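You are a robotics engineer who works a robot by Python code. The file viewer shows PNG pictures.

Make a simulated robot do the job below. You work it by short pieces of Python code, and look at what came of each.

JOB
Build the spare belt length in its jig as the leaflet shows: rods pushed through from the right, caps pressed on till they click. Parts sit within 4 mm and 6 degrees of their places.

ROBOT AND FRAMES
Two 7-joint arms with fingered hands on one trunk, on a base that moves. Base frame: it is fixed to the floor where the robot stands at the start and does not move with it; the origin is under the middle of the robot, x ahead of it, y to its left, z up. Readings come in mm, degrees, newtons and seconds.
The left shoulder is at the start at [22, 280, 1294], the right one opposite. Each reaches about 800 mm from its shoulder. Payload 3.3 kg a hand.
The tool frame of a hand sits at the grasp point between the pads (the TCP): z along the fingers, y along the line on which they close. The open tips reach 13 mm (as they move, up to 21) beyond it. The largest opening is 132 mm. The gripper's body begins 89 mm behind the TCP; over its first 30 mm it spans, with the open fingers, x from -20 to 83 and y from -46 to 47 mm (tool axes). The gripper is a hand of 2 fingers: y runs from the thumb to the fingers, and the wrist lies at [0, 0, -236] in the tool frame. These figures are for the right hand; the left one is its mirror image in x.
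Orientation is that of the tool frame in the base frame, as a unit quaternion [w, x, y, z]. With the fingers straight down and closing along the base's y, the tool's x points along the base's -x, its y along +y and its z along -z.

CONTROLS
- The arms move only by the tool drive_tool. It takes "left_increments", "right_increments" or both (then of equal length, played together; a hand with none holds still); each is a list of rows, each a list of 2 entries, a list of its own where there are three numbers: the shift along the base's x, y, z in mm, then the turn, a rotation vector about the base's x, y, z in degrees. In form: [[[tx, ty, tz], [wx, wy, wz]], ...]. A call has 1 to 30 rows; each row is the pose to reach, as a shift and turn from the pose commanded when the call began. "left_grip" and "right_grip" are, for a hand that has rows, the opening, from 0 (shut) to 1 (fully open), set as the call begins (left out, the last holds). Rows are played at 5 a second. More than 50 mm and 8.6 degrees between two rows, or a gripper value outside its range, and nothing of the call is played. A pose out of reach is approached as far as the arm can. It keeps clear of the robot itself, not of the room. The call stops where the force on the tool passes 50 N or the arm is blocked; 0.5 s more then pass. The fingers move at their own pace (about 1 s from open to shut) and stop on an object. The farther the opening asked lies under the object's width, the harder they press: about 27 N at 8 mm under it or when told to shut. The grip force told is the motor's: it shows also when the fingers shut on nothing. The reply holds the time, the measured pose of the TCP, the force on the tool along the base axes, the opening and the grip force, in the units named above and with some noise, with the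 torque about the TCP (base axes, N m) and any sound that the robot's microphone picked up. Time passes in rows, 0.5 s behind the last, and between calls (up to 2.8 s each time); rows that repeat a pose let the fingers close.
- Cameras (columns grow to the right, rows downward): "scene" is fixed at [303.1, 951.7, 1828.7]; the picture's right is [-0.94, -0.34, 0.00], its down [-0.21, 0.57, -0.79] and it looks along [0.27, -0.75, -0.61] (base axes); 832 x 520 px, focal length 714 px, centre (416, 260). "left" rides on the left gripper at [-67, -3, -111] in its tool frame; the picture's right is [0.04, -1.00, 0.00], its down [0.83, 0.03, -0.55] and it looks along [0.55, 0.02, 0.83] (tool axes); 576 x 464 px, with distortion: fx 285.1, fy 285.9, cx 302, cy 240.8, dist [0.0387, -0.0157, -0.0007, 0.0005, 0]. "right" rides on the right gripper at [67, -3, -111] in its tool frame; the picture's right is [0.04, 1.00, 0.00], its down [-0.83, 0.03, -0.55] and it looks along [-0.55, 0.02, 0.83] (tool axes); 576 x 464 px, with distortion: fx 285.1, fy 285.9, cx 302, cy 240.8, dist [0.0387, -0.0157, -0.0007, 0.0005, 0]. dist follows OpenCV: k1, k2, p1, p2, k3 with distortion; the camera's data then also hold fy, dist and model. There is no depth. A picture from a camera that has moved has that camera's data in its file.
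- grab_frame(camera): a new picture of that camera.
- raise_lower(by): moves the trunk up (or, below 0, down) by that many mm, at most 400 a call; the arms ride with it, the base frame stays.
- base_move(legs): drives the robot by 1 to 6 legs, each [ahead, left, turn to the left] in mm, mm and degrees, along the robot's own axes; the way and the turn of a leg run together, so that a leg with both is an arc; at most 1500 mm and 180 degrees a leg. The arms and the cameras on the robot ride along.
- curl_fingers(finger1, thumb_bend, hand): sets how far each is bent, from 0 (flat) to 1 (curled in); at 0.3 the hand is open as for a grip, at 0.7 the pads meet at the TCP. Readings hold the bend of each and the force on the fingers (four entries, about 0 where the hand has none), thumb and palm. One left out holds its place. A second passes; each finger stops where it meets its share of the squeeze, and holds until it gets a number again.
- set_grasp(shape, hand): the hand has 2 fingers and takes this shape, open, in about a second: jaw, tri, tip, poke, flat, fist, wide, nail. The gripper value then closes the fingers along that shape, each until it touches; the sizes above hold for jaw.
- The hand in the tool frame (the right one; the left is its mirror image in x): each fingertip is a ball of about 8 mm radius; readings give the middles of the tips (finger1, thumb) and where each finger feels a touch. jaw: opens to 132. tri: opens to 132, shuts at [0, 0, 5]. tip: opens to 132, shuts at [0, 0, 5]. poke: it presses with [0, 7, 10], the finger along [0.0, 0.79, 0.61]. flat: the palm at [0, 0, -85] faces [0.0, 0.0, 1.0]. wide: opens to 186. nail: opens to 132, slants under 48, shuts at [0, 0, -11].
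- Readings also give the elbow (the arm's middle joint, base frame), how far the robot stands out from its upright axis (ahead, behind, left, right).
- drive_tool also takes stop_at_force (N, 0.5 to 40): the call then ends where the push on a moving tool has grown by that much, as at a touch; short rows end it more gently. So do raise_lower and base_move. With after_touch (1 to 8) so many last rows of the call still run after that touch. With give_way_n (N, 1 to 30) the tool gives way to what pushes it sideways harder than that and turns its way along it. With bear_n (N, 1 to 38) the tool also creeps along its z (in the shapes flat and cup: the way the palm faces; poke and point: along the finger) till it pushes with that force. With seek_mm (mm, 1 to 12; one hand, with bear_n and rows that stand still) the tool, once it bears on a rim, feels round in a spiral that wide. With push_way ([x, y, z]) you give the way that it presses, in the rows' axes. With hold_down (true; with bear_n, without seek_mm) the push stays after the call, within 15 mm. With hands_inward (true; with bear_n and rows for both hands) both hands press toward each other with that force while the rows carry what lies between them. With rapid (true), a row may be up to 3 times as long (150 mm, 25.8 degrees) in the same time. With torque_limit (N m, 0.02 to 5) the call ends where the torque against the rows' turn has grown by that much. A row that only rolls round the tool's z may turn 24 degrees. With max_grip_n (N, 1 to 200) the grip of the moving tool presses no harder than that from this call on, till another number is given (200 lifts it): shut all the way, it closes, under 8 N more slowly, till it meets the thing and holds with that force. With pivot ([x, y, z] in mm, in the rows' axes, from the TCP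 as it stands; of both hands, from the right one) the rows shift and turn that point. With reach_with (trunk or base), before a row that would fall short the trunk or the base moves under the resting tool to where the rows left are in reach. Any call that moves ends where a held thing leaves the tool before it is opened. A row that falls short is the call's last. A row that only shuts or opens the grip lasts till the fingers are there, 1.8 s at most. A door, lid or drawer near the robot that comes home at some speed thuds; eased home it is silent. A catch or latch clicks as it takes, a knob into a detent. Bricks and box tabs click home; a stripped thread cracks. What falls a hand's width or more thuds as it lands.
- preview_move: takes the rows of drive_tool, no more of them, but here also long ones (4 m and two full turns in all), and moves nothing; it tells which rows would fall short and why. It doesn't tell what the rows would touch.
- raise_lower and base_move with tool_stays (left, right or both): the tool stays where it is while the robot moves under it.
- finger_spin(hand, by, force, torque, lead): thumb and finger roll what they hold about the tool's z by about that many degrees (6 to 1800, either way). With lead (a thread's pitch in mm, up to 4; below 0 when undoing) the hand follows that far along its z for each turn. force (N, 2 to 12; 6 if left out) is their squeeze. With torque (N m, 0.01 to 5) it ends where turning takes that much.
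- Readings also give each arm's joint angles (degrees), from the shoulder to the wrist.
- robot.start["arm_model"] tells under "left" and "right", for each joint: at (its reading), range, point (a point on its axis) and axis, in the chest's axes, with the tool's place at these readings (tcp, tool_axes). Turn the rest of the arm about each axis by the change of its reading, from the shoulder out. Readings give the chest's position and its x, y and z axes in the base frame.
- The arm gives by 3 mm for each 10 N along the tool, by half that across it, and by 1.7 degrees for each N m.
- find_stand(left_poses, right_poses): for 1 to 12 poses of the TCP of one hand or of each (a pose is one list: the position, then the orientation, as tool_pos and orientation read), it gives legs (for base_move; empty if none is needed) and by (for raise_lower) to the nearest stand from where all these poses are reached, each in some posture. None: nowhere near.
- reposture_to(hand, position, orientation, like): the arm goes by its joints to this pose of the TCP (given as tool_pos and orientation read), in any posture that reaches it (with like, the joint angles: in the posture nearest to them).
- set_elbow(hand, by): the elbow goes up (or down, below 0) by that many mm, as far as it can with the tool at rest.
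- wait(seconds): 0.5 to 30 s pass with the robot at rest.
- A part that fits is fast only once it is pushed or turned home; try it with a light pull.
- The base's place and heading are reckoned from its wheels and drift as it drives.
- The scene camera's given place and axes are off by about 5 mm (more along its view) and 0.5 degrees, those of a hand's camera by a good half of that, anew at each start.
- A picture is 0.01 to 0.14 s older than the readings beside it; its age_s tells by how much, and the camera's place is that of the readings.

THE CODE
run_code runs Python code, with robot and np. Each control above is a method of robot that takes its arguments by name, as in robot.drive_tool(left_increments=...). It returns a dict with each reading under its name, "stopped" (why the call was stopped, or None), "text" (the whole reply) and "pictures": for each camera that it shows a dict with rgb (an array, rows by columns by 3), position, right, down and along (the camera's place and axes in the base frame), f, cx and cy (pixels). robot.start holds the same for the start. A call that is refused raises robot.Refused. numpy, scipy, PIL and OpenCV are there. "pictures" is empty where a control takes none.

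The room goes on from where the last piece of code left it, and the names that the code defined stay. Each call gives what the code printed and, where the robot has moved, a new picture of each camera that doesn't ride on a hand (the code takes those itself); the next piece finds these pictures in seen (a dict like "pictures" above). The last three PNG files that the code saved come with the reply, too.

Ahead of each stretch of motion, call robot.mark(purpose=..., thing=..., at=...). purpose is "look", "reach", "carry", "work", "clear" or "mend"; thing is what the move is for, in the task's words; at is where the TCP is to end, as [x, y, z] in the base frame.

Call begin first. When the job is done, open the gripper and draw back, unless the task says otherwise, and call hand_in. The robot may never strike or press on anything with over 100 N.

Request:
begin()

```text
The code runs in /workdir/runs/start0.
clock: 0.0
left_tool_pos: [345.2, 40.3, 1109.5]
left_orientation: [0.0, 0.001, 1.0, 0.0]
left_ft_force: [0.0, 0.1, 0.7]
left_moment: [0.01, 0.0, 0.02]
left_width: 131.9
left_finger_force: 0.0
left_shape: jaw
left_bend: [0.3, 0.3]
left_finger forces: [0.0, 0.1, 0.1, 0.0, 0.1, 0.0]
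left_fingertips: [[0.4, 73.6, 4.9], [-0.3, -74.9, 6.2]]
left_joint angles: [126.7, -3.5, -109.0, 94.2, -65.7, 34.4, -81.0]
left_elbow: [259.6, 236.7, 1457.4]
right_tool_pos: [327.8, -244.7, 1137.4]
right_orientation: [0.0, 0.0, 1.0, 0.001]
right_ft_force: [0.1, 0.3, -0.3]
right_moment: [0.0, 0.0, 0.0]
right_width: 132.1
right_finger_force: 0.0
right_shape: jaw
right_bend: [0.3, 0.3]
right_finger forces: [0.0, 0.0, 0.1, 0.0, 0.0, 0.1]
right_fingertips: [[-0.6, 73.9, 5.2], [0.2, -74.3, 5.5]]
right_joint angles: [138.9, 32.8, -119.3, 121.1, -68.9, 33.4, 84.1]
right_elbow: [201.7, -416.7, 1476.4]
trunk travel left (down, up): [-575.0, 186.0]
robot x, y, heading: [2.7, -1.5, 0.0]
stands out: [436.0, 280.0, 335.0, 489.0]
chest position: [6.1, -0.6, 1294.3]
chest axes: [[0.9999, 0.0, -0.0108], [0.0, 1.0, 0.0012], [0.0108, -0.0012, 0.9999]]
at 0 s; pictures: scene
```

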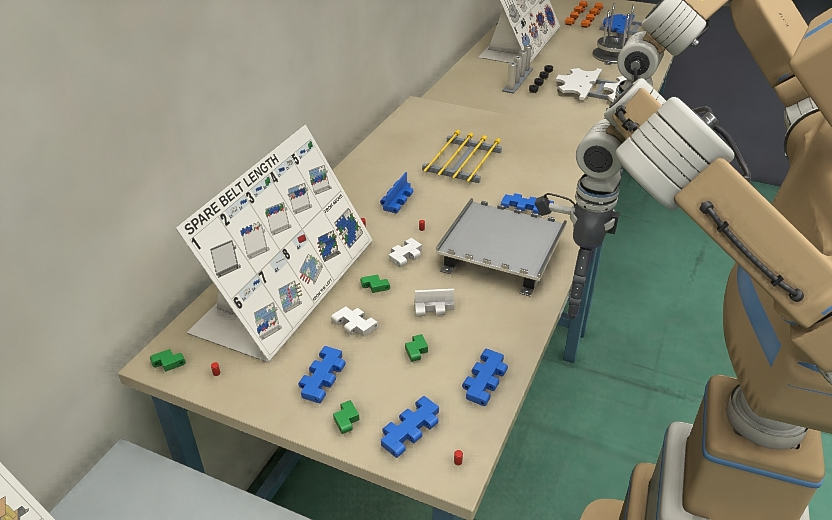

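```python
import numpy as np, cv2, json
from PIL import Image
print(robot.start.keys())
for k,v in robot.start.items():
    if k not in('pictures','text'): print(k, v)
P=robot.start['pictures']
for k,v in P.items(): print(k,{a:b for a,b in v.items() if a!='rgb'})
L=robot.grab_frame(camera='left'); R=robot.grab_frame(camera='right')
print(L['text'])
for r in (L,R):
    for k,v in r['pictures'].items():
        print(k,{a:b for a,b in v.items() if a!='rgb'})
        Image.fromarray(v['rgb']).resize((1152,928),Image.LANCZOS).save(f'{k}0.png')
Image.fromarray(P['scene']['rgb']).crop((160,110,400,370)).resize((1200,1300),Image.LANCZOS).save('leaf0.png')
```

```text
dict_keys(['stopped', 'text', 'clock', 'left_tool_pos', 'left_orientation', 'left_ft_force', 'left_moment', 'left_width', 'left_finger_force', 'left_shape', 'left_bend', 'left_finger forces', 'left_fingertips', 'left_joint angles', 'left_elbow', 'right_tool_pos', 'right_orientation', 'right_ft_force', 'right_moment', 'right_width', 'right_finger_force', 'right_shape', 'right_bend', 'right_finger forces', 'right_fingertips', 'right_joint angles', 'right_elbow', 'trunk travel left (down, up)', 'robot x, y, heading', 'stands out', 'chest position', 'chest axes', 'pictures', 'arm_model'])
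stopped None
clock 0.0
left_tool_pos [345.2, 40.3, 1109.5]
left_orientation [0.0, 0.001, 1.0, 0.0]
left_ft_force [0.0, 0.1, 0.7]
left_moment [0.01, 0.0, 0.02]
left_width 131.9
left_finger_force 0.0
left_shape jaw
left_bend [0.3, 0.3]
left_finger forces [0.0, 0.1, 0.1, 0.0, 0.1, 0.0]
left_fingertips [[0.4, 73.6, 4.9], [-0.3, -74.9, 6.2]]
left_joint angles [126.7, -3.5, -109.0, 94.2, -65.7, 34.4, -81.0]
left_elbow [259.6, 236.7, 1457.4]
right_tool_pos [327.8, -244.7, 1137.4]
right_orientation [0.0, 0.0, 1.0, 0.001]
right_ft_force [0.1, 0.3, -0.3]
right_moment [0.0, 0.0, 0.0]
right_width 132.1
right_finger_force 0.0
right_shape jaw
right_bend [0.3, 0.3]
right_finger forces [0.0, 0.0, 0.1, 0.0, 0.0, 0.1]
right_fingertips [[-0.6, 73.9, 5.2], [0.2, -74.3, 5.5]]
right_joint angles [138.9, 32.8, -119.3, 121.1, -68.9, 33.4, 84.1]
right_elbow [201.7, -416.7, 1476.4]
trunk travel left (down, up) [-575.0, 186.0]
robot x, y, heading [2.7, -1.5, 0.0]
stands out [436.0, 280.0, 335.0, 489.0]
chest position [6.1, -0.6, 1294.3]
chest axes [[0.9999, 0.0, -0.0108], [0.0, 1.0, 0.0012], [0.0108, -0.0012, 0.9999]]
arm_model {'left': {'at': [126.72, -3.47, -109.02, 94.18, -65.71, 34.44, -80.98], 'range': [[-66.0, 170.0], [-23.0, 147.0], [-147.0, 147.0], [2.0, 144.0], [-84.0, 84.0], [-115.0, 115.0], [-172.0, 172.0]], 'point': [[15.5, 215.7, 0.7], [15.5, 281.7, 0.6], [85.3, 276.5, 53.0], [252.2, 237.6, 166.9], [293.1, 48.3, 116.6], [333.4, 42.0, 58.7], [334.2, 41.9, 3.7]], 'axis': [[0.0, -1.0, 0.0012], [-0.6007, 0.0009, 0.7995], [-0.798, 0.0599, -0.5997], [0.5837, 0.3244, -0.7444], [-0.8068, 0.1285, -0.5767], [0.1568, 0.9876, 0.0007], [-0.0135, 0.0015, 0.9999]], 'slides': [False, False, False, False, False, False, False], 'tcp': [336.6, 41.6, -177.6], 'tool_axes': [[-0.9999, 0.0001, -0.0135], [0.0001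, 1.0, -0.0015], [0.0135, -0.0015, -0.9999]]}, 'right': {'at': [138.87, 32.84, -119.26, 121.08, -68.9, 33.43, 84.14], 'range': [[-66.0, 170.0], [-23.0, 147.0], [-147.0, 147.0], [2.0, 144.0], [-84.0, 84.0], [-115.0, 115.0], [-172.0, 172.0]], 'point': [[15.5, -212.7, 1.2], [15.5, -278.7, 1.3], [63.6, -326.0, 56.8], [195.0, -415.7, 187.3], [277.3, -238.4, 144.5], [316.9, -242.5, 86.0], [317.7, -242.5, 31.0]], 'axis': [[0.0, -1.0, 0.0012], [0.7555, -0.0008, -0.6552], [0.5504, -0.5416, 0.6354], [-0.4854, 0.4116, 0.7714], [0.8221, -0.0855, 0.5629], [0.1029, 0.9947, 0.0008], [0.0145, -0.0007, -0.9999]], 'slides': [False, False, False, False, False, False, False], 'tcp': [320.3, -242.7, -150.4], 'tool_axes': [[-0.9999, 0.0008, -0.0145], [0.0008, 1.0, -0.0007], [0.0145, -0.0007, -0.9999]]}}
scene {'position': array([ 303.1,  951.7, 1828.7]), 'right': array([-0.9403, -0.3404,  0.    ]), 'down': array([-0.2076,  0.5735, -0.7924]), 'along': array([ 0.2697, -0.7451, -0.61  ]), 'f': 714.3, 'cx': 416.0, 'cy': 260.0, 'age_s': 0.088}
right {'position': array([ 262.4, -247. , 1247.8]), 'right': array([-3.950e-02,  9.992e-01,  5.000e-04]), 'down': array([0.8323, 0.0326, 0.5533]), 'along': array([ 0.5529,  0.0222, -0.833 ]), 'f': 285.1, 'cx': 302.0, 'cy': 240.8, 'fy': 285.9, 'dist': array([ 0.0387, -0.0157, -0.0007,  0.0005,  0.    ]), 'model': 'radial', 'age_s': 0.04}
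left {'position': array([ 412. ,   35.8, 1221. ]), 'right': array([-0.0415, -0.9992, -0.0016]), 'down': array([-0.8328,  0.0337,  0.5526]), 'along': array([-0.552 ,  0.0243, -0.8335]), 'f': 285.1, 'cx': 302.0, 'cy': 240.8, 'fy': 285.9, 'dist': array([ 0.0387, -0.0157, -0.0007,  0.0005,  0.    ]), 'model': 'radial', 'age_s': 0.033}
taken
left {'position': array([ 412. ,   35.8, 1221. ]), 'right': array([-0.0415, -0.9992, -0.0016]), 'down': array([-0.8328,  0.0337,  0.5526]), 'along': array([-0.552 ,  0.0243, -0.8335]), 'f': 285.1, 'cx': 302.0, 'cy': 240.8, 'fy': 285.9, 'dist': array([ 0.0387, -0.0157, -0.0007,  0.0005,  0.    ]), 'model': 'radial', 'age_s': 0.033}
right {'position': array([ 262.4, -247. , 1247.8]), 'right': array([-3.950e-02,  9.992e-01,  5.000e-04]), 'down': array([0.8323, 0.0326, 0.5533]), 'along': array([ 0.5529,  0.0222, -0.833 ]), 'f': 285.1, 'cx': 302.0, 'cy': 240.8, 'fy': 285.9, 'dist': array([ 0.0387, -0.0157, -0.0007,  0.0005,  0.    ]), 'model': 'radial', 'age_s': 0.04}
at 0 s; pictures: left0.png, right0.png, leaf0.png
```

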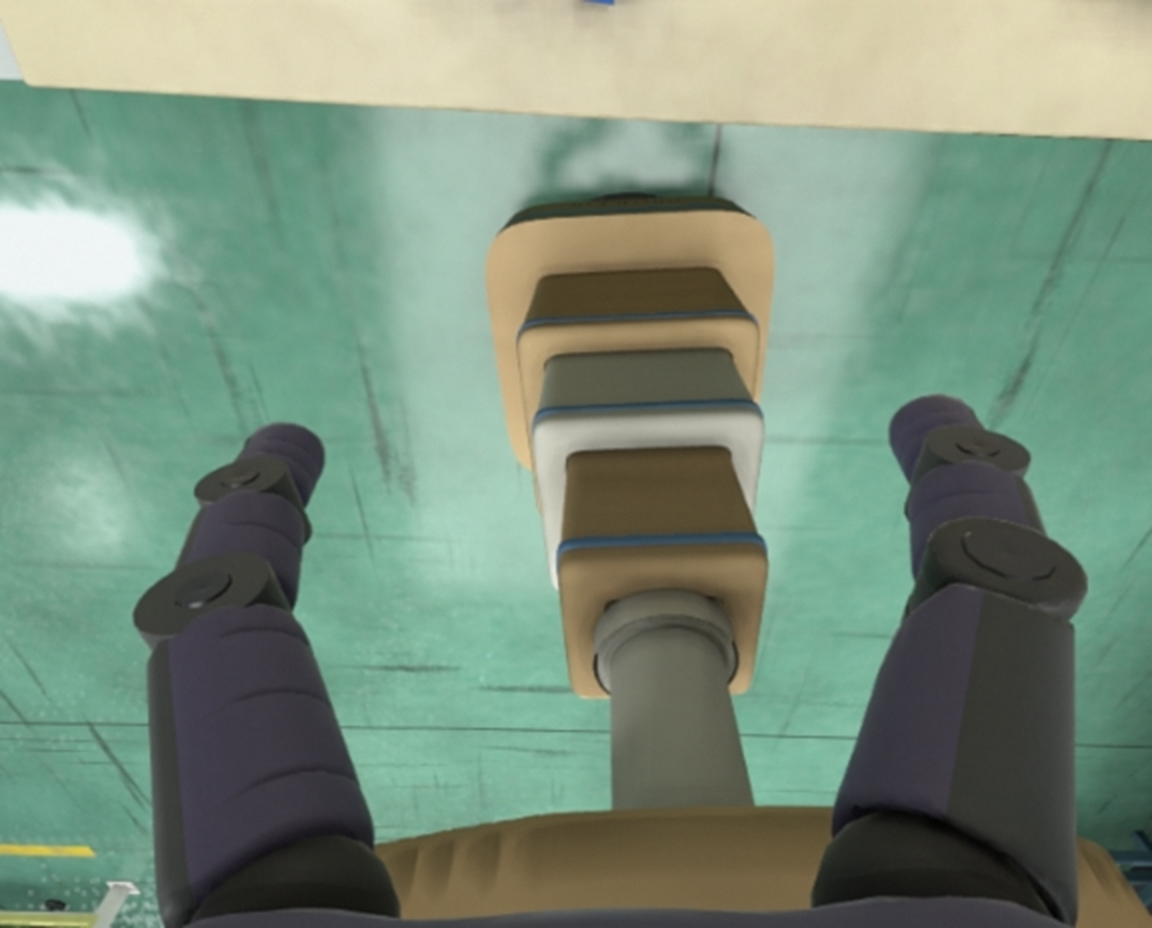

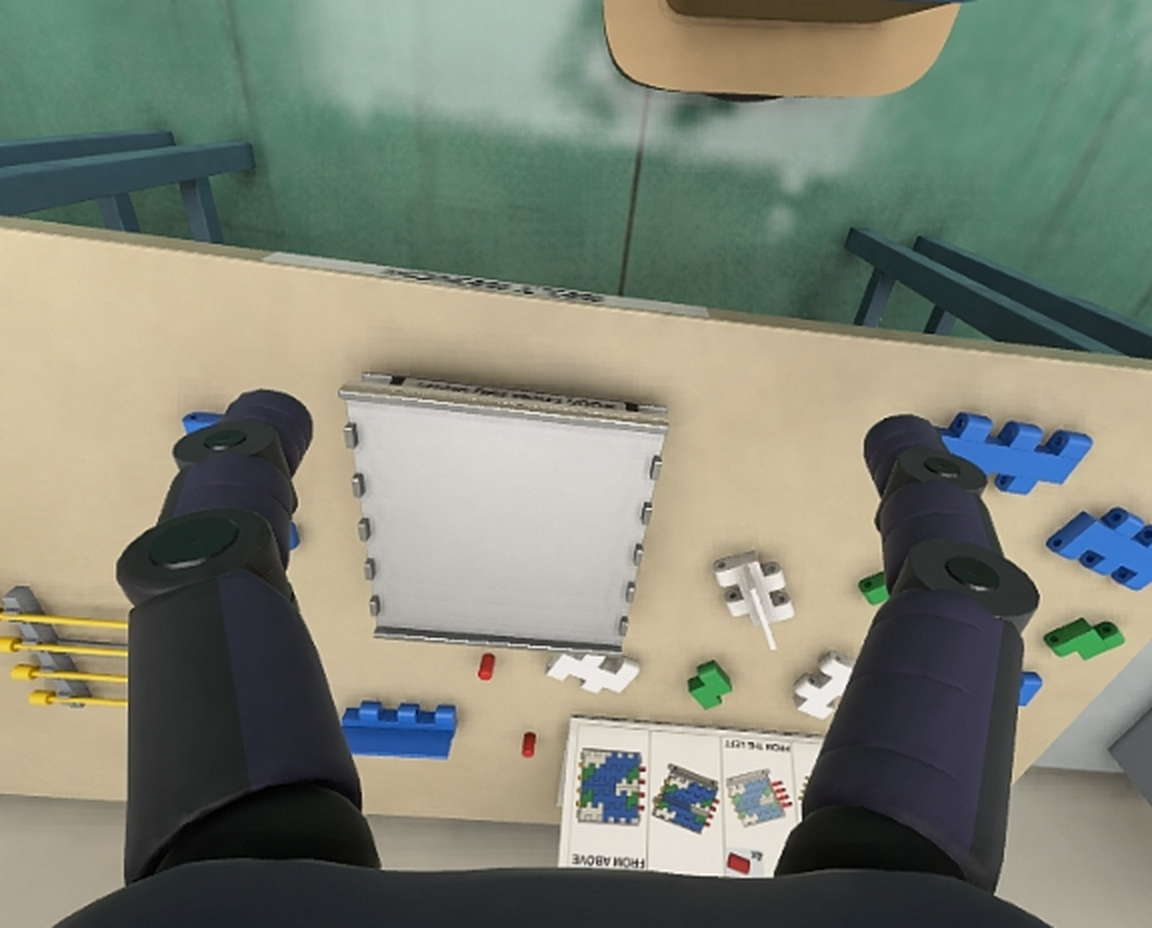

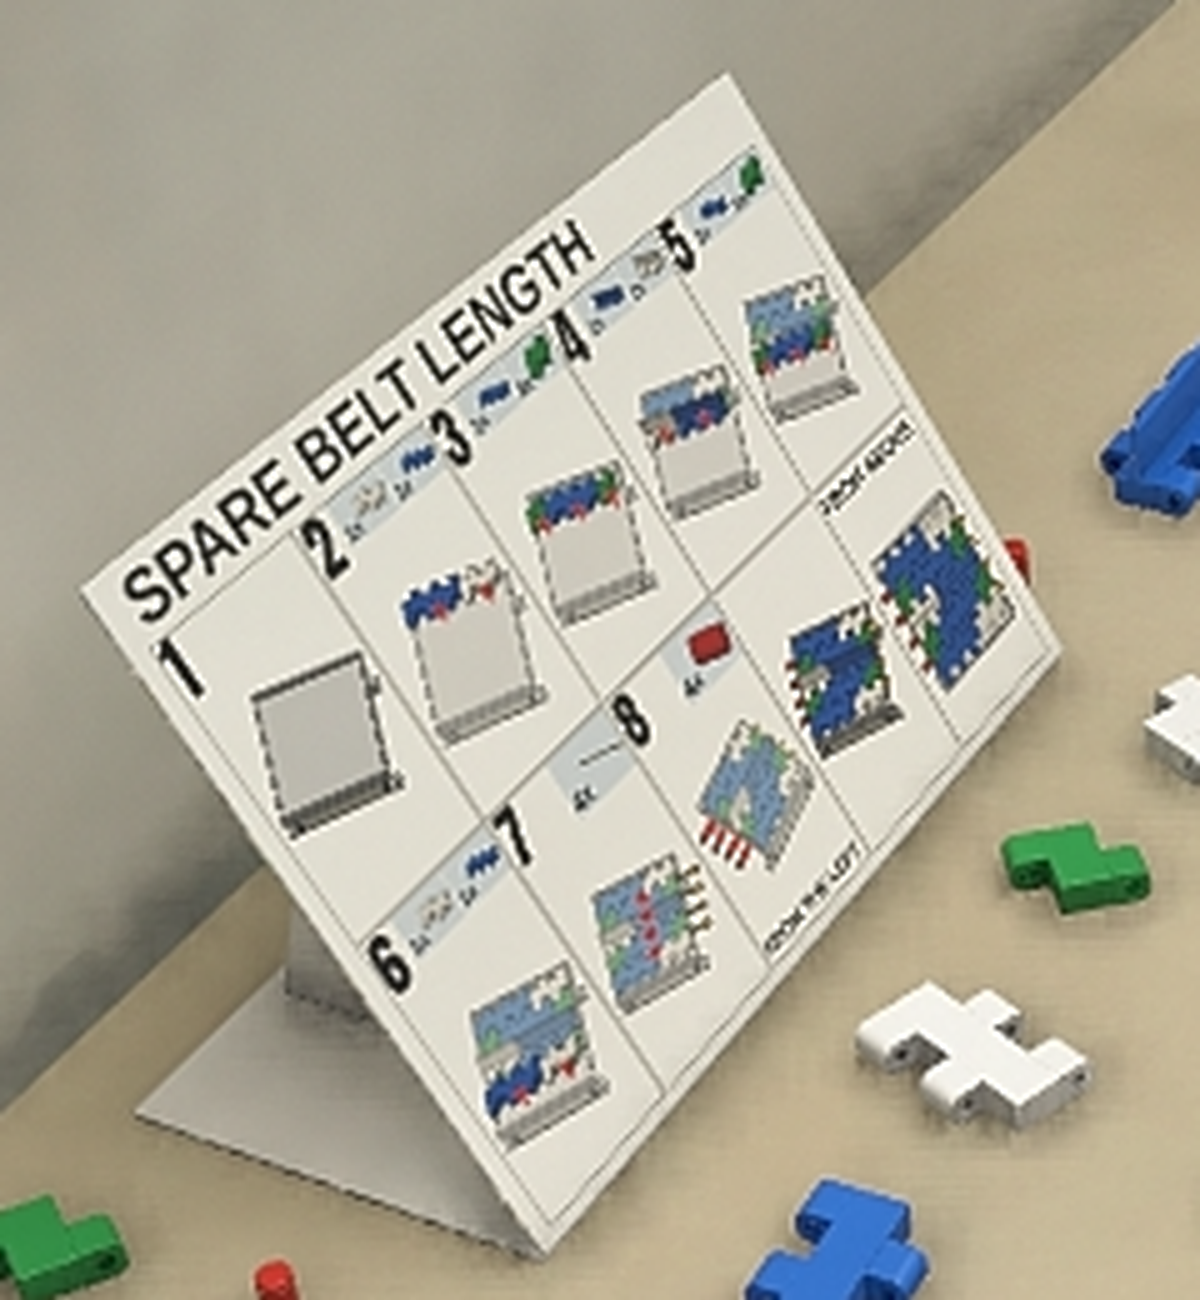

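```python
from scipy.spatial.transform import Rotation as Rot
def ray(c,u,v):
    if 'dist' in c:
        K=np.array([[c['f'],0,c['cx']],[0,c['fy'],c['cy']],[0,0,1]])
        p=cv2.undistortPoints(np.array([[[u,v]]],float),K,np.array(c['dist'],float))[0,0]
    else: p=[(u-c['cx'])/c['f'],(v-c['cy'])/c['f']]
    d=np.array(c['along'])+p[0]*np.array(c['right'])+p[1]*np.array(c['down'])
    return np.array(c['position'],float),d/np.linalg.norm(d)
def onz(c,u,v,z):
    o,d=ray(c,u,v); return o+d*(z-o[2])/d[2]
def proj(c,X):
    X=np.atleast_2d(np.array(X,float))-c['position']
    x=X@c['right']; y=X@c['down']; z=X@c['along']
    x=x/z;y=y/z
    if 'dist' in c:
        k1,k2,p1,p2,k3=c['dist']; r2=x*x+y*y; g=1+k1*r2+k2*r2*r2+k3*r2**3
        xd=x*g+2*p1*x*y+p2*(r2+2*x*x); yd=y*g+p1*(r2+2*y*y)+2*p2*x*y
        return np.stack([c['cx']+c['f']*xd,c['cy']+c['fy']*yd],1)
    return np.stack([c['cx']+c['f']*x,c['cy']+c['f']*y],1)
def tri(obs):
    A=np.zeros((3,3));b=np.zeros(3);rs=[]
    for c,u,v in obs:
        o,d=ray(c,u,v);M=np.eye(3)-np.outer(d,d);A+=M;b+=M@o;rs.append((o,M))
    X=np.linalg.solve(A,b)
    return X,[round(float(np.linalg.norm(M@(X-o))),1) for o,M in rs]
def crop(c,box,s,name,grid=0):
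    from PIL import ImageDraw
    im=Image.fromarray(c['rgb']).crop(box).resize((int((box[2]-box[0])*s),int((box[3]-box[1])*s)),Image.BICUBIC)
    if grid:
        d=ImageDraw.Draw(im)
        for x in range((box[0]//grid+1)*grid,box[2],grid):
            d.line([((x-box[0]+.5)*s,0),((x-box[0]+.5)*s,8)],fill='red'); d.text(((x-box[0]+.5)*s+2,8),str(x),fill='red')
        for y in range((box[1]//grid+1)*grid,box[3],grid):
            d.line([(0,(y-box[1]+.5)*s),(8,(y-box[1]+.5)*s)],fill='red'); d.text((10,(y-box[1]+.5)*s-4),str(y),fill='red')
    im.save(name)
S0=P['scene'];R0=R['pictures']['right'];L0=L['pictures']['left']
crop(S0,(360,110,600,330),5,'a.png',20)
crop(R0,(80,160,420,400),4,'b.png',20)
crop(S0,(130,260,530,480),3.5,'c.png',20)
np.set_printoptions(precision=1,suppress=True)
```

```text
at 0 s; pictures: a.png, b.png, c.png
```

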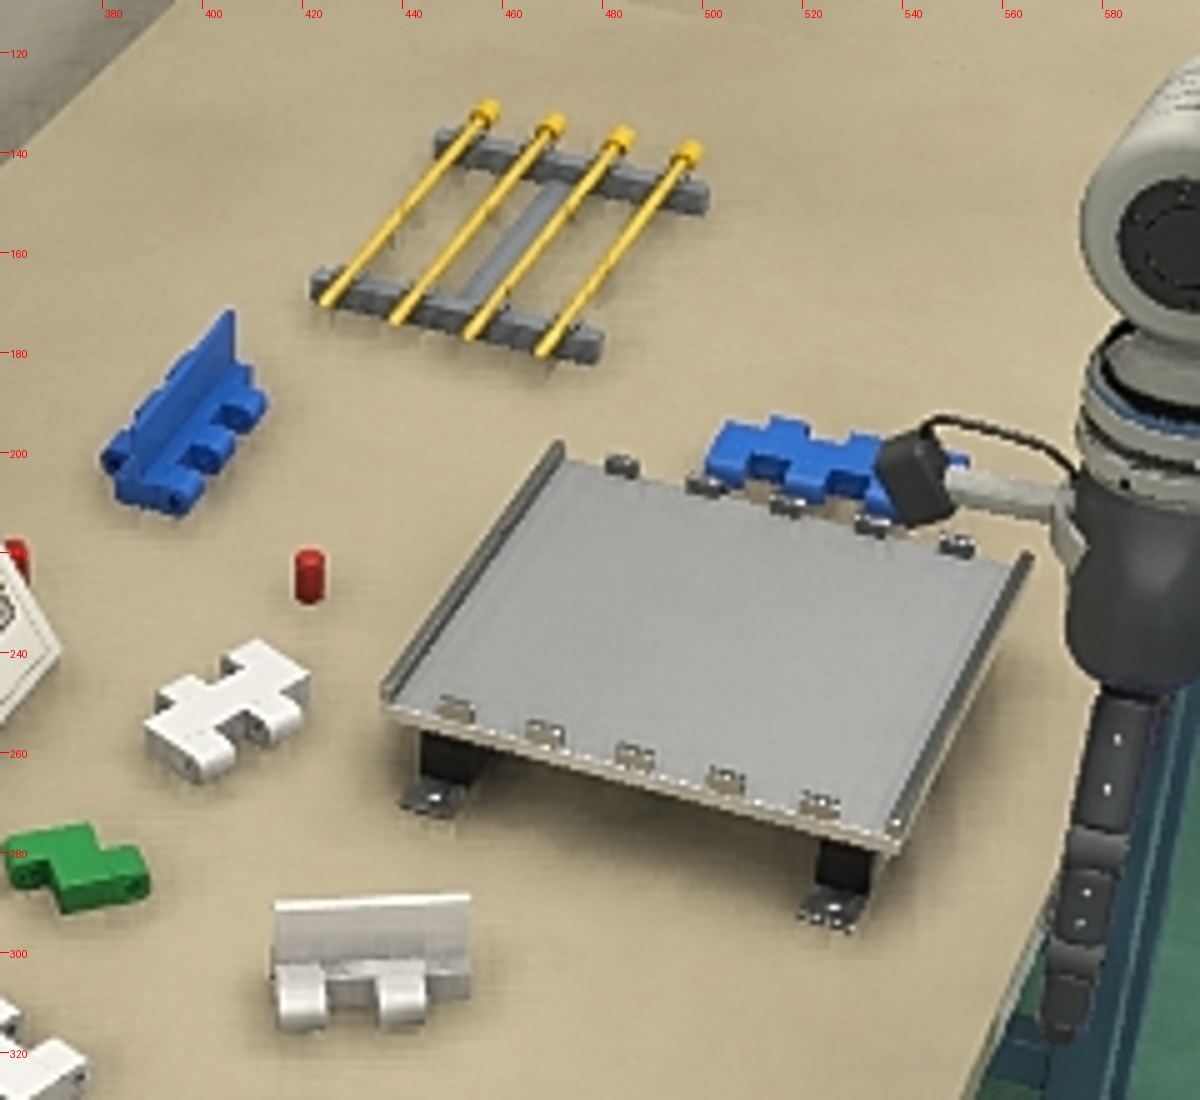

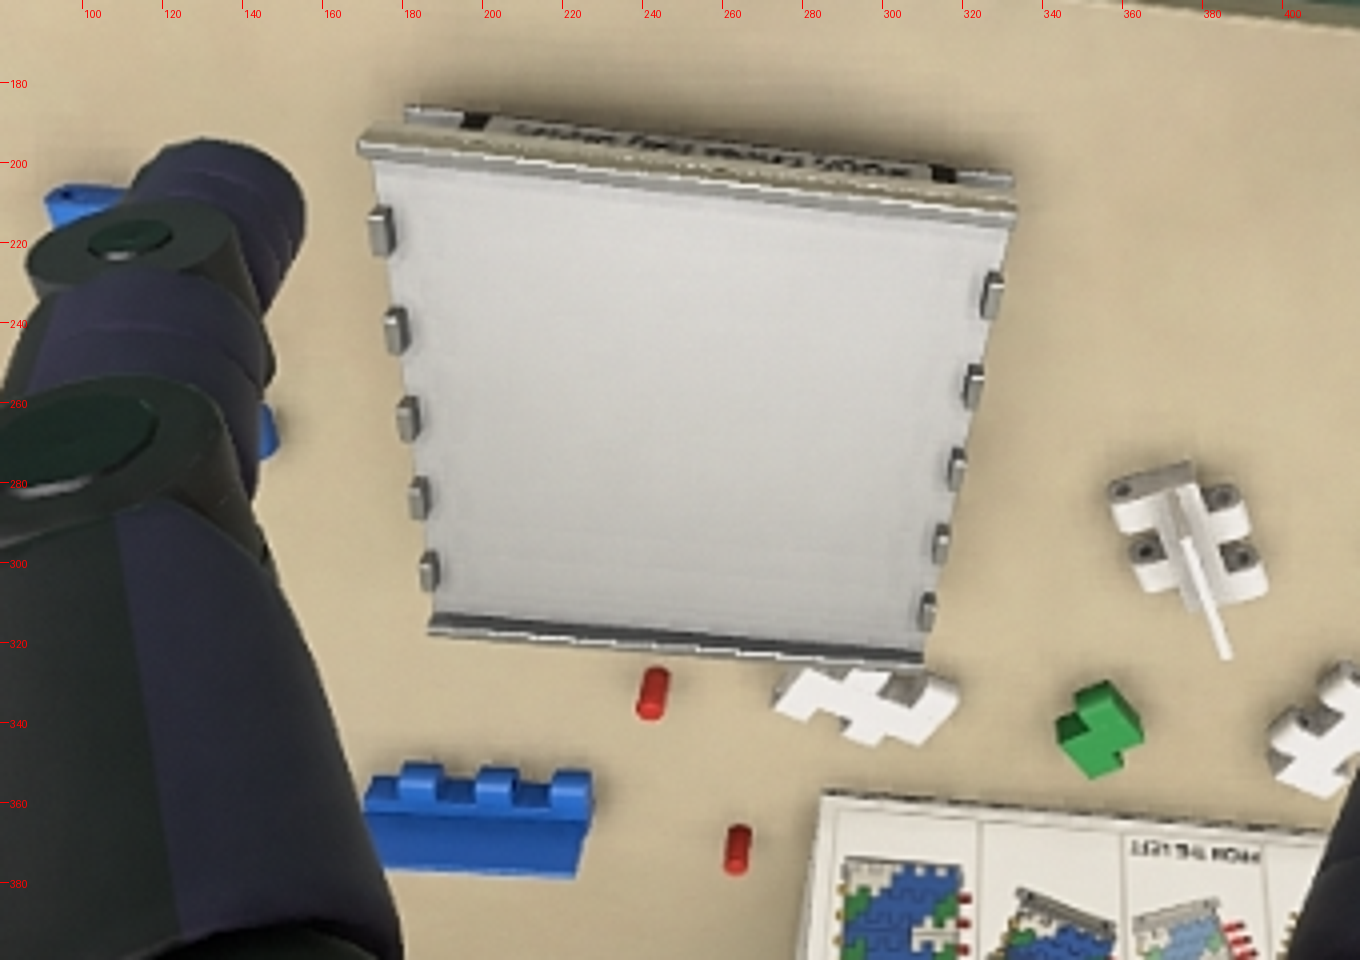

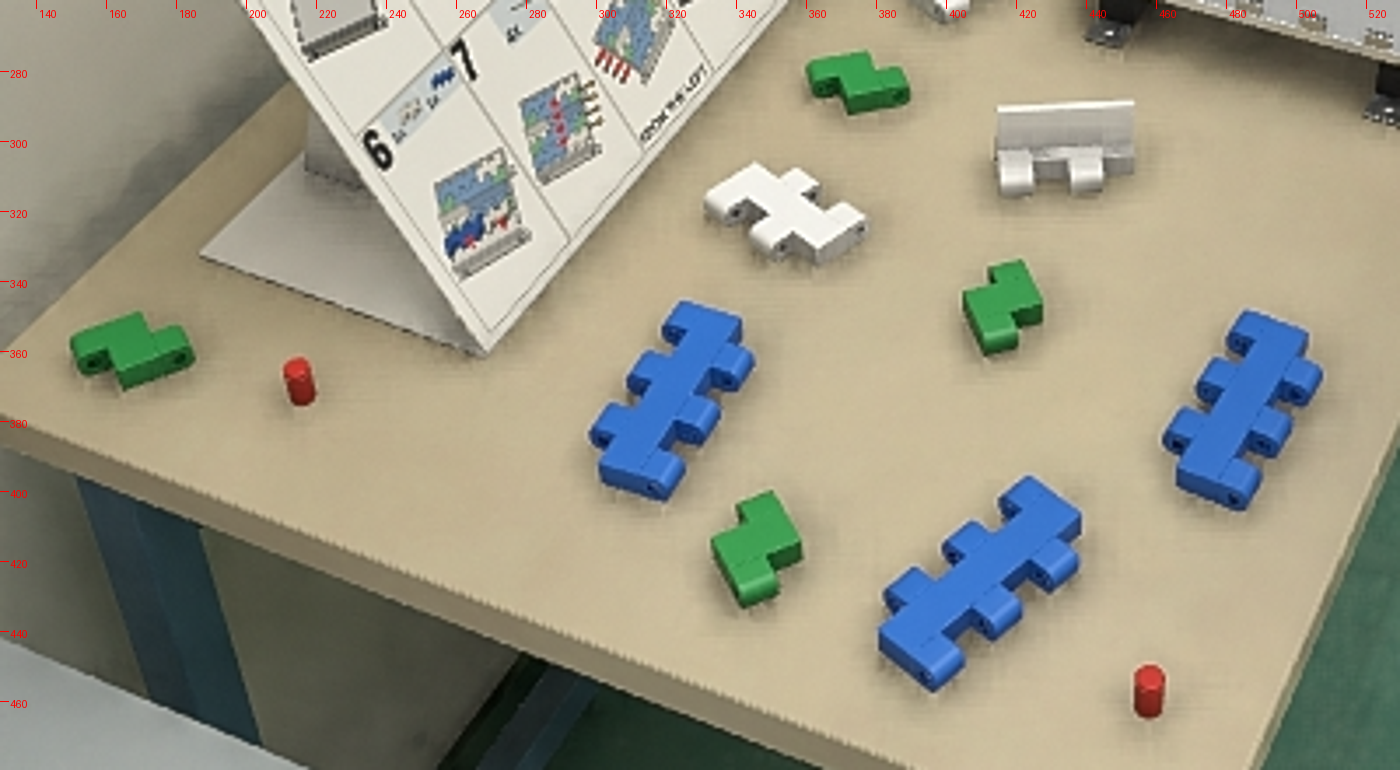

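```python
pts={'far-r':((471.4,198),(186.5,317.2)),'far-l':((436.3,246.8),(310,326)),'near-r':((565,220.3),(169,196)),'near-l':((538,274),(333,215)),
'captop':((421.4,221),(241.8,336.5)),'capbot':((421.4,228.3),(243.3,328)),'leaflet corner':((372,239.5),(284.3,357)),'wflight':((414.3,290),(385.5,323.5)),'wflight2':((453.3,288.6),(375,293))}
for k,(a,b) in pts.items(): print(k,*tri([(S0,*a),(R0,*b)]))
```

```text
far-r [ 663.6 -436.5  907.1] [6.6, 6.6]
far-l [ 676.8 -219.   910.5] [7.7, 7.7]
near-r [ 433.5 -414.7  910.8] [8.5, 8.5]
near-l [ 449.5 -200.   914.5] [7.5, 7.5]
captop [ 759.5 -353.8  871.5] [7.1, 7.1]
capbot [ 759.4 -354.4  850.2] [7.1, 7.1]
leaflet corner [ 849.6 -267.   854.7] [7.1, 7.1]
wflight [676.2 -80.6 899.8] [7.3, 7.3]
wflight2 [ 603.4 -112.7  898.9] [7.7, 7.7]
at 0 s; pictures: none, as the robot has not moved
```

```python
from PIL import ImageDraw
def ortho(c,z,xr,yr,s,name=None,grid=50):
    # picture: up = +x, left = +y
    H=int((xr[1]-xr[0])*s);W=int((yr[1]-yr[0])*s)
    ii,jj=np.mgrid[0:H,0:W]
    X=np.stack([xr[1]-(ii+.5)/s,yr[1]-(jj+.5)/s,np.full(ii.shape,z,float)],-1).reshape(-1,3)
    uv=proj(c,X).reshape(H,W,2).astype(np.float32)
    D=(X-c['position']); zz=D@c['along']; bad=((zz<=0)|(np.linalg.norm(D,axis=1)>2.2*zz)).reshape(H,W)
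    uv[bad]=-10
    im=cv2.remap(c['rgb'],uv[...,0],uv[...,1],cv2.INTER_CUBIC)
    if name is None: return im
    im=Image.fromarray(im);d=ImageDraw.Draw(im)
    for x in range(int(np.ceil(xr[0]/grid))*grid,int(xr[1]),grid):
        y=(xr[1]-x)*s;d.line([(0,y),(10,y)],fill='red');d.text((12,y-5),str(x),fill='red')
        for yy in range(int(np.ceil(yr[0]/grid))*grid,int(yr[1]),grid):
            xx=(yr[1]-yy)*s;d.line([(xx-3,y),(xx+3,y)],fill='magenta');d.line([(xx,y-3),(xx,y+3)],fill='magenta')
    for y in range(int(np.ceil(yr[0]/grid))*grid,int(yr[1]),grid):
        x=(yr[1]-y)*s;d.line([(x,0),(x,10)],fill='red');d.text((x-8,12),str(y),fill='red')
    im.save(name)
ortho(S0,865,(300,1150),(-1000,500),1.0,'a.png',100)
ortho(R0,865,(300,1150),(-1000,500),1.0,'b.png',100)
for n,uv in dict(tl=(304,125),tr=(177,227),bl=(372,239.5),br=(268,360)).items(): print(n,onz(S0,*uv,852))
```

```text
tl [1271.6 -746.3  852. ]
tr [1314.7 -168.6  852. ]
bl [ 857.9 -280.   852. ]
br [893.1 146.6 852. ]
at 0 s; pictures: a.png, b.png
```

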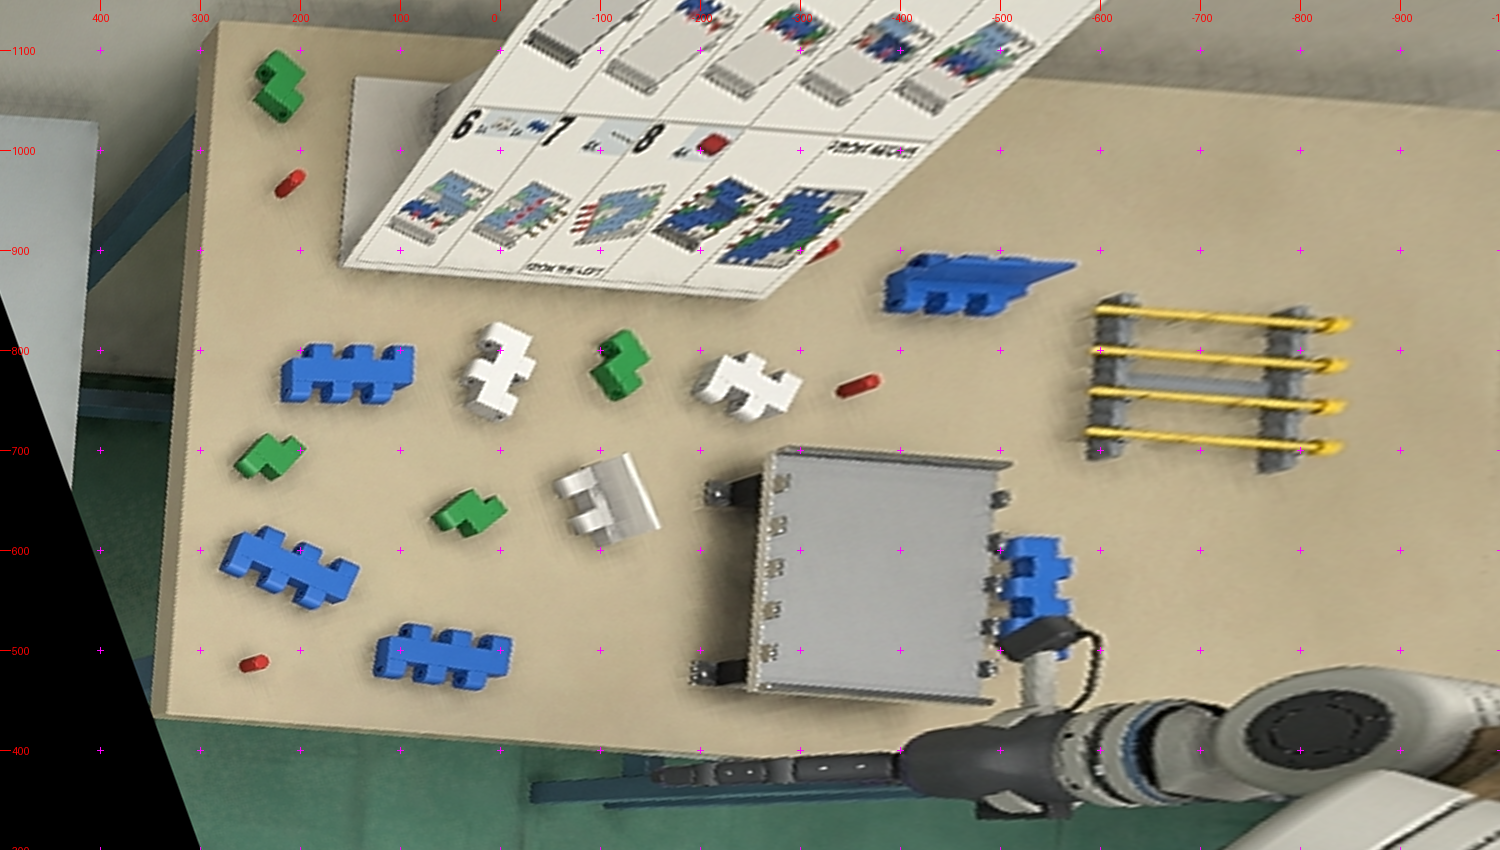

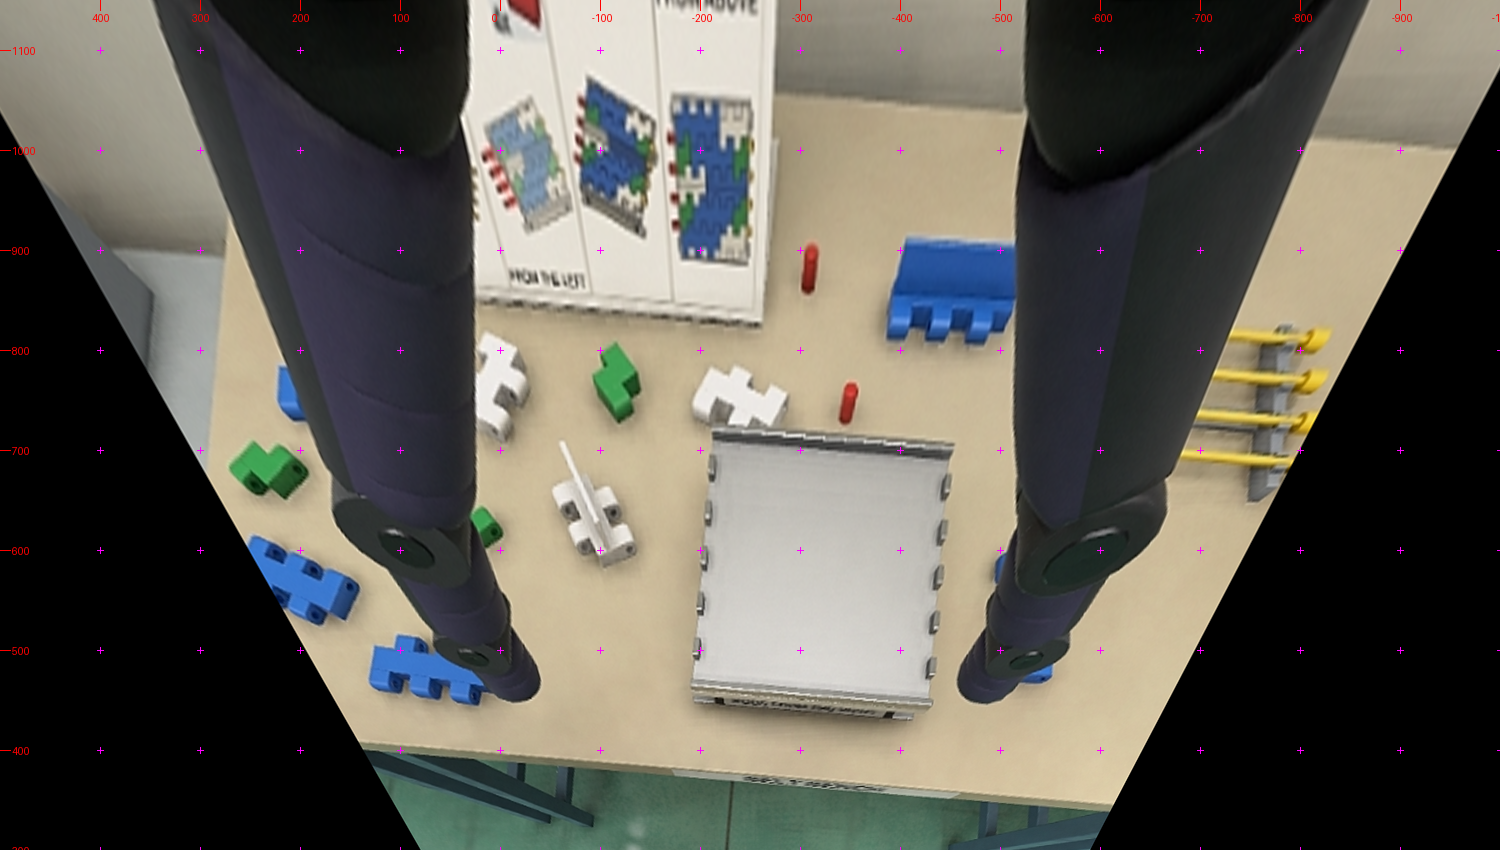

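```python
def Q(Rm):
    q=Rot.from_matrix(Rm).as_quat(); return [float(q[3]),float(q[0]),float(q[1]),float(q[2])]
def RM(q): return Rot.from_quat([q[1],q[2],q[3],q[0]]).as_matrix()
def Rz(a): return Rot.from_euler('z',a,degrees=True).as_matrix()
def Ry(a): return Rot.from_euler('y',a,degrees=True).as_matrix()
def Rx(a): return Rot.from_euler('x',a,degrees=True).as_matrix()
D0=np.diag([-1.,1,-1])
def fs(**k):
    try:
        r=robot.find_stand(**k); return r['text']
    except Exception as e: return 'ERR '+str(e)
print(fs(left_poses=[[1060,220,860]+Q(D0)]))
for t in (20,40,60):
    print(t,fs(left_poses=[[1060,220,860]+Q(Ry(-t)@D0)]))
    print(t,fs(left_poses=[[1060,220,860]+Q(Ry(-t)@Rz(180)@D0)]))
print(fs(right_poses=[[650,-320,905]+Q(D0),[460,-320,905]+Q(D0)]))
print(fs(right_poses=[[850,-450,860]+Q(D0)]))
print(fs(left_poses=[[780,150,860]+Q(D0)]))
print(robot.preview_move(left_increments=[[[435,110,-250],[0,0,0]]])['text'])
print(robot.preview_move(left_increments=[[[200,0,-250],[0,0,0]]])['text'])
```

```text
legs: [[300.0, 0.0, 0.0], [0.0, 0.0, -60.0]]
by: -100.0
20 legs: [[300.0, 0.0, 0.0], [0.0, 0.0, -60.0]]
by: -100.0
20 legs: [[300.0, 0.0, 0.0], [0.0, 0.0, -60.0]]
by: -100.0
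40 legs: [[300.0, 0.0, 0.0], [0.0, 0.0, -30.0]]
by: -200.0
40 legs: [[300.0, 0.0, 0.0], [0.0, 0.0, -30.0]]
by: -200.0
60 legs: [[300.0, 0.0, 0.0], [0.0, 0.0, -30.0]]
by: -100.0
60 legs: [[300.0, 0.0, 0.0], [0.0, 0.0, -30.0]]
by: -100.0
legs: [[225.0, 0.0, 0.0]]
by: 0.0
legs: [[300.0, -75.0, 0.0], [0.0, 0.0, 30.0]]
by: -100.0
legs: [[225.0, 0.0, 0.0], [0.0, 0.0, -30.0]]
by: 0.0
left hand would fall short: row 1 (row 1: the arm would meet the robot's body; short by 333.0 mm and 0.0 degrees; no clear posture reaches the last pose from here; it does with the base 300.0 mm ahead and 0.0 to the left; with reach_with the robot looks for a place from which the rows are in reach)
left fingertips at the last pose, as now bent (base frame): [[778.0, 224.0, 856.0], [778.0, 75.0, 856.0]]
left hand would fall short: row 1 (row 1: the arm would meet the robot's body; short by 142.0 mm and 0.0 degrees; no clear posture reaches the last pose from here; it does with the base 71.0 mm ahead and -71.0 to the left; it does with the tool turned by [0.0, -30.0, 0.0] degrees about the base axes; with reach_with the robot looks for a place from which the rows are in reach)
left fingertips at the last pose, as now bent (base frame): [[543.0, 114.0, 856.0], [543.0, -35.0, 856.0]]
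at 0 s; pictures: scene
```

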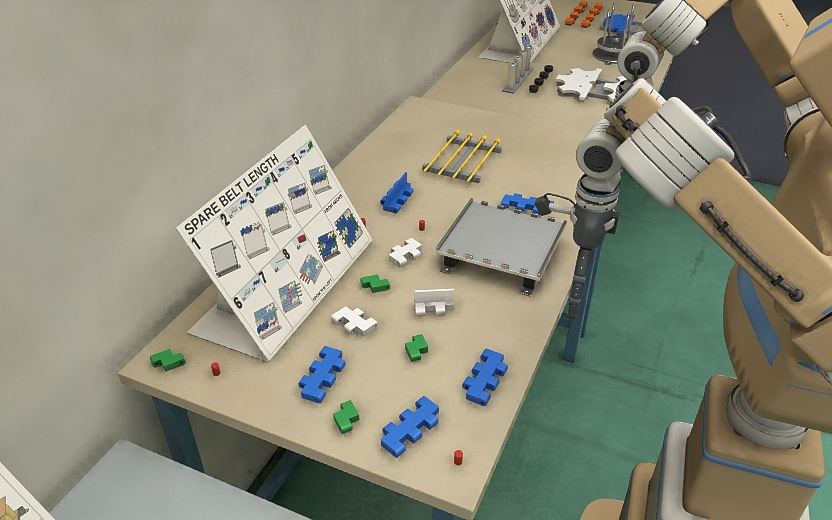

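```python
im=Image.fromarray(S0['rgb']).crop((532,0,832,520)).resize((750,1300),Image.BICUBIC);d=ImageDraw.Draw(im)
for z in range(300,1400,100):
    for x in (0,100,200,300):
        u,v=proj(S0,[x,0,z])[0]; u=(u-532+.5)*2.5;v=(v+.5)*2.5
        d.ellipse([u-3,v-3,u+3,v+3],fill='red'); d.text((u+4,v),f'{x},{z}',fill='yellow')
im.save('a.png')
im=Image.fromarray(L0['rgb']).resize((1152,928),Image.BICUBIC);d=ImageDraw.Draw(im)
for z in range(100,1400,200):
    for x in (0,100,200,300):
        u,v=proj(L0,[x,0,z])[0]; u=(u+.5)*2;v=(v+.5)*2
        d.ellipse([u-3,v-3,u+3,v+3],fill='red'); d.text((u+4,v),f'{x},{z}',fill='yellow')
im.save('b.png')
```

```text
at 0 s; pictures: a.png, b.png
```

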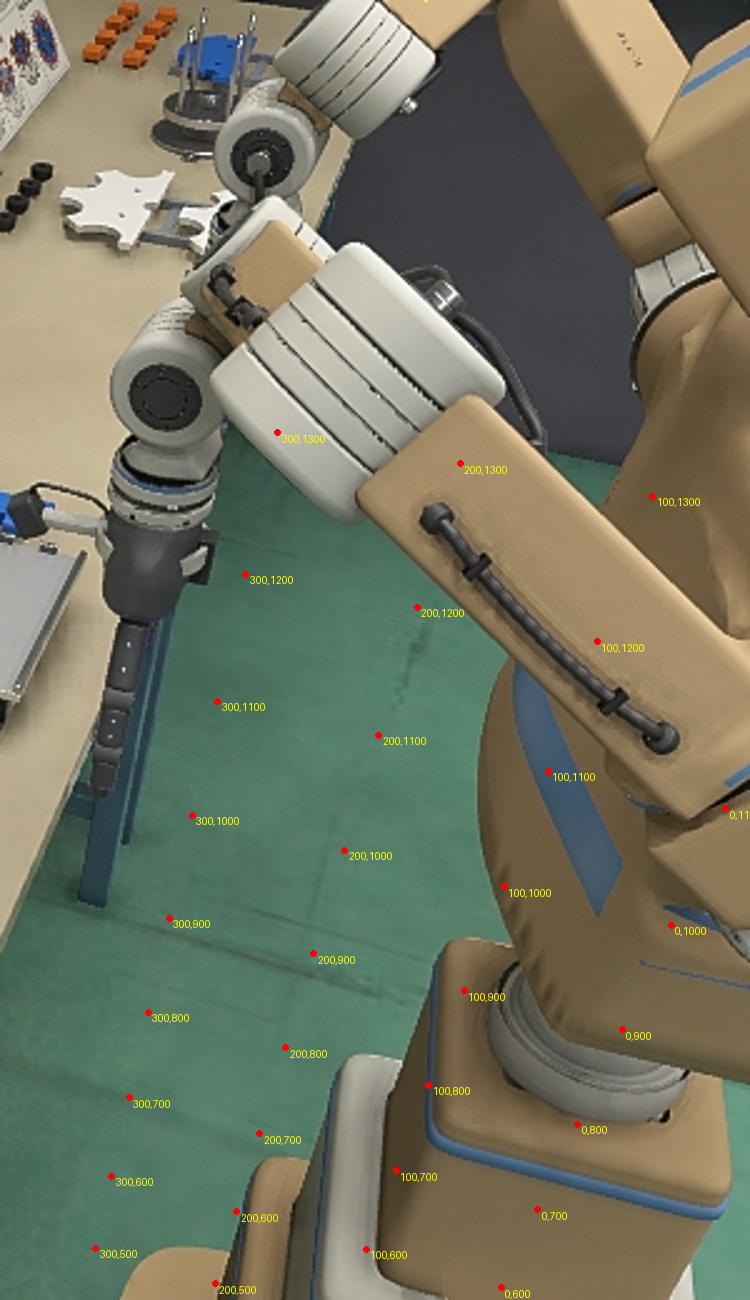

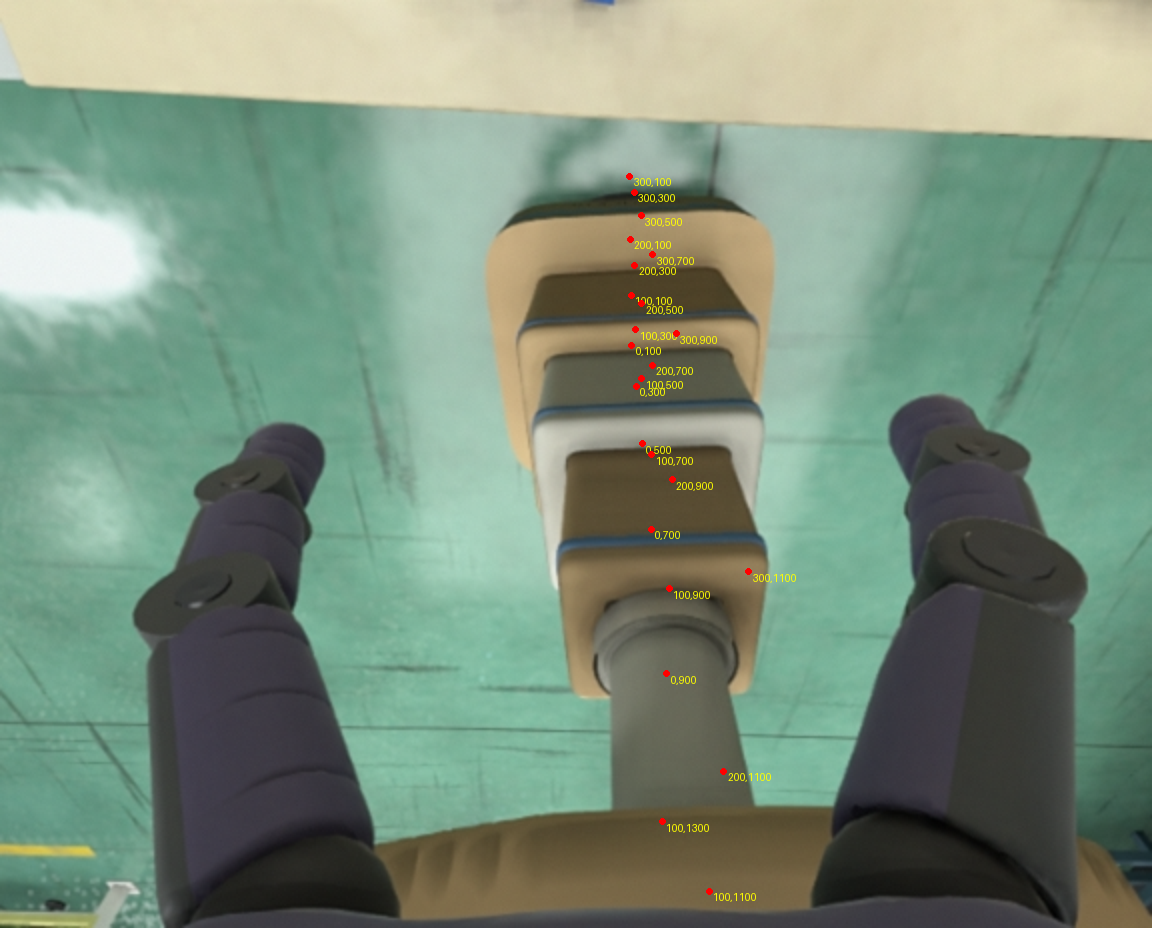

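```python
from scipy.optimize import least_squares
AM=robot.start['arm_model']
def fk(hand,q,pts=False):
    m=AM[hand];Rm=np.eye(3);t=np.zeros(3);PP=[]
    for i in range(7):
        a=np.array(m['axis'][i]);a=a/np.linalg.norm(a);p=np.array(m['point'][i])
        PP.append(Rm@p+t)
        Ri=Rot.from_rotvec(a*np.radians(q[i]-m['at'][i])).as_matrix()
        t=Rm@(p-Ri@p)+t;Rm=Rm@Ri
    T=Rm@np.array(m['tcp'])+t; A=Rm@np.array(m['tool_axes']).T
    return (T,A,PP) if pts else (T,A)
def ik(hand,pos,Rm,stand,q0=None,tries=6):
    # stand: x,y,heading,dz
    C=Rz(stand[2]);o=np.array([stand[0],stand[1],0])+C@np.array([3.4,0.9,1294.3+stand[3]])
    p=C.T@(np.array(pos)-o);A=C.T@Rm
    rg=np.array(AM[hand]['range'],float);best=None;rs=np.random.RandomState(0)
    for k in range(tries):
        x0=np.array(q0 if (q0 is not None and k==0) else AM[hand]['at'],float) if k<1 else rg[:,0]+(rg[:,1]-rg[:,0])*rs.uniform(.15,.85,7)
        def f(q):
            T,B=fk(hand,q);return np.r_[T-p,200*Rot.from_matrix(B@A.T).as_rotvec(),0.003*(q-x0)]
        s=least_squares(f,np.clip(x0,rg[:,0]+3,rg[:,1]-3),bounds=(rg[:,0]+2,rg[:,1]-2),max_nfev=60)
        e=np.linalg.norm(s.fun[:6])
        if best is None or e<best[0]-.5: best=(e,s.x)
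        if e<1:break
    return round(best[0],1),best[1]
for h in('left','right'):
    for e in (2,10,20,40):
        q=np.array(AM[h]['at']);q[3]=e
        T,A,PP=fk(h,q,True);print(h,e,np.linalg.norm(PP[5]-PP[1]),np.linalg.norm(T-PP[5]))
T,A,PP=fk('left',[0,0,0,0,0,0,0],True);print(T,A,np.array(PP))
T,A,PP=fk('right',[0,0,0,0,0,0,0],True);print(T,A,np.array(PP))
```

```text
left 2 523.3209696234405 236.32200490009387
left 10 525.3800876442575 236.32200490009382
left 20 524.4619623561946 236.3220049000939
left 40 511.05129606569034 236.3220049000939
right 2 519.8129746070547 236.42453341394167
right 10 521.8984074059168 236.4245334139417
right 20 521.0464164850753 236.42453341394165
right 40 507.8768895805134 236.42453341394162
[  18.2  280.8 -795.8] [[ 0.  1.  0.]
 [ 1. -0. -0.]
 [-0.  0. -1.]] [[  15.5  215.7    0.7]
 [  15.5  281.7    0.6]
 [  15.7  281.6  -86.8]
 [  44.7  281.3 -290.5]
 [  17.1  281.2 -488.7]
 [  17.4  281.  -559.5]
 [  17.6  281.  -614.5]]
[  18.1 -279.6 -795.2] [[-0.  1.  0.]
 [ 1.  0. -0.]
 [-0.  0. -1.]] [[  15.5 -212.7    1.2]
 [  15.5 -278.7    1.3]
 [  15.8 -278.8  -86.1]
 [  44.8 -279.  -289.8]
 [  17.  -279.3 -488. ]
 [  17.3 -279.3 -558.7]
 [  17.5 -279.4 -613.8]]
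at 0 s; pictures: none, as the robot has not moved
```

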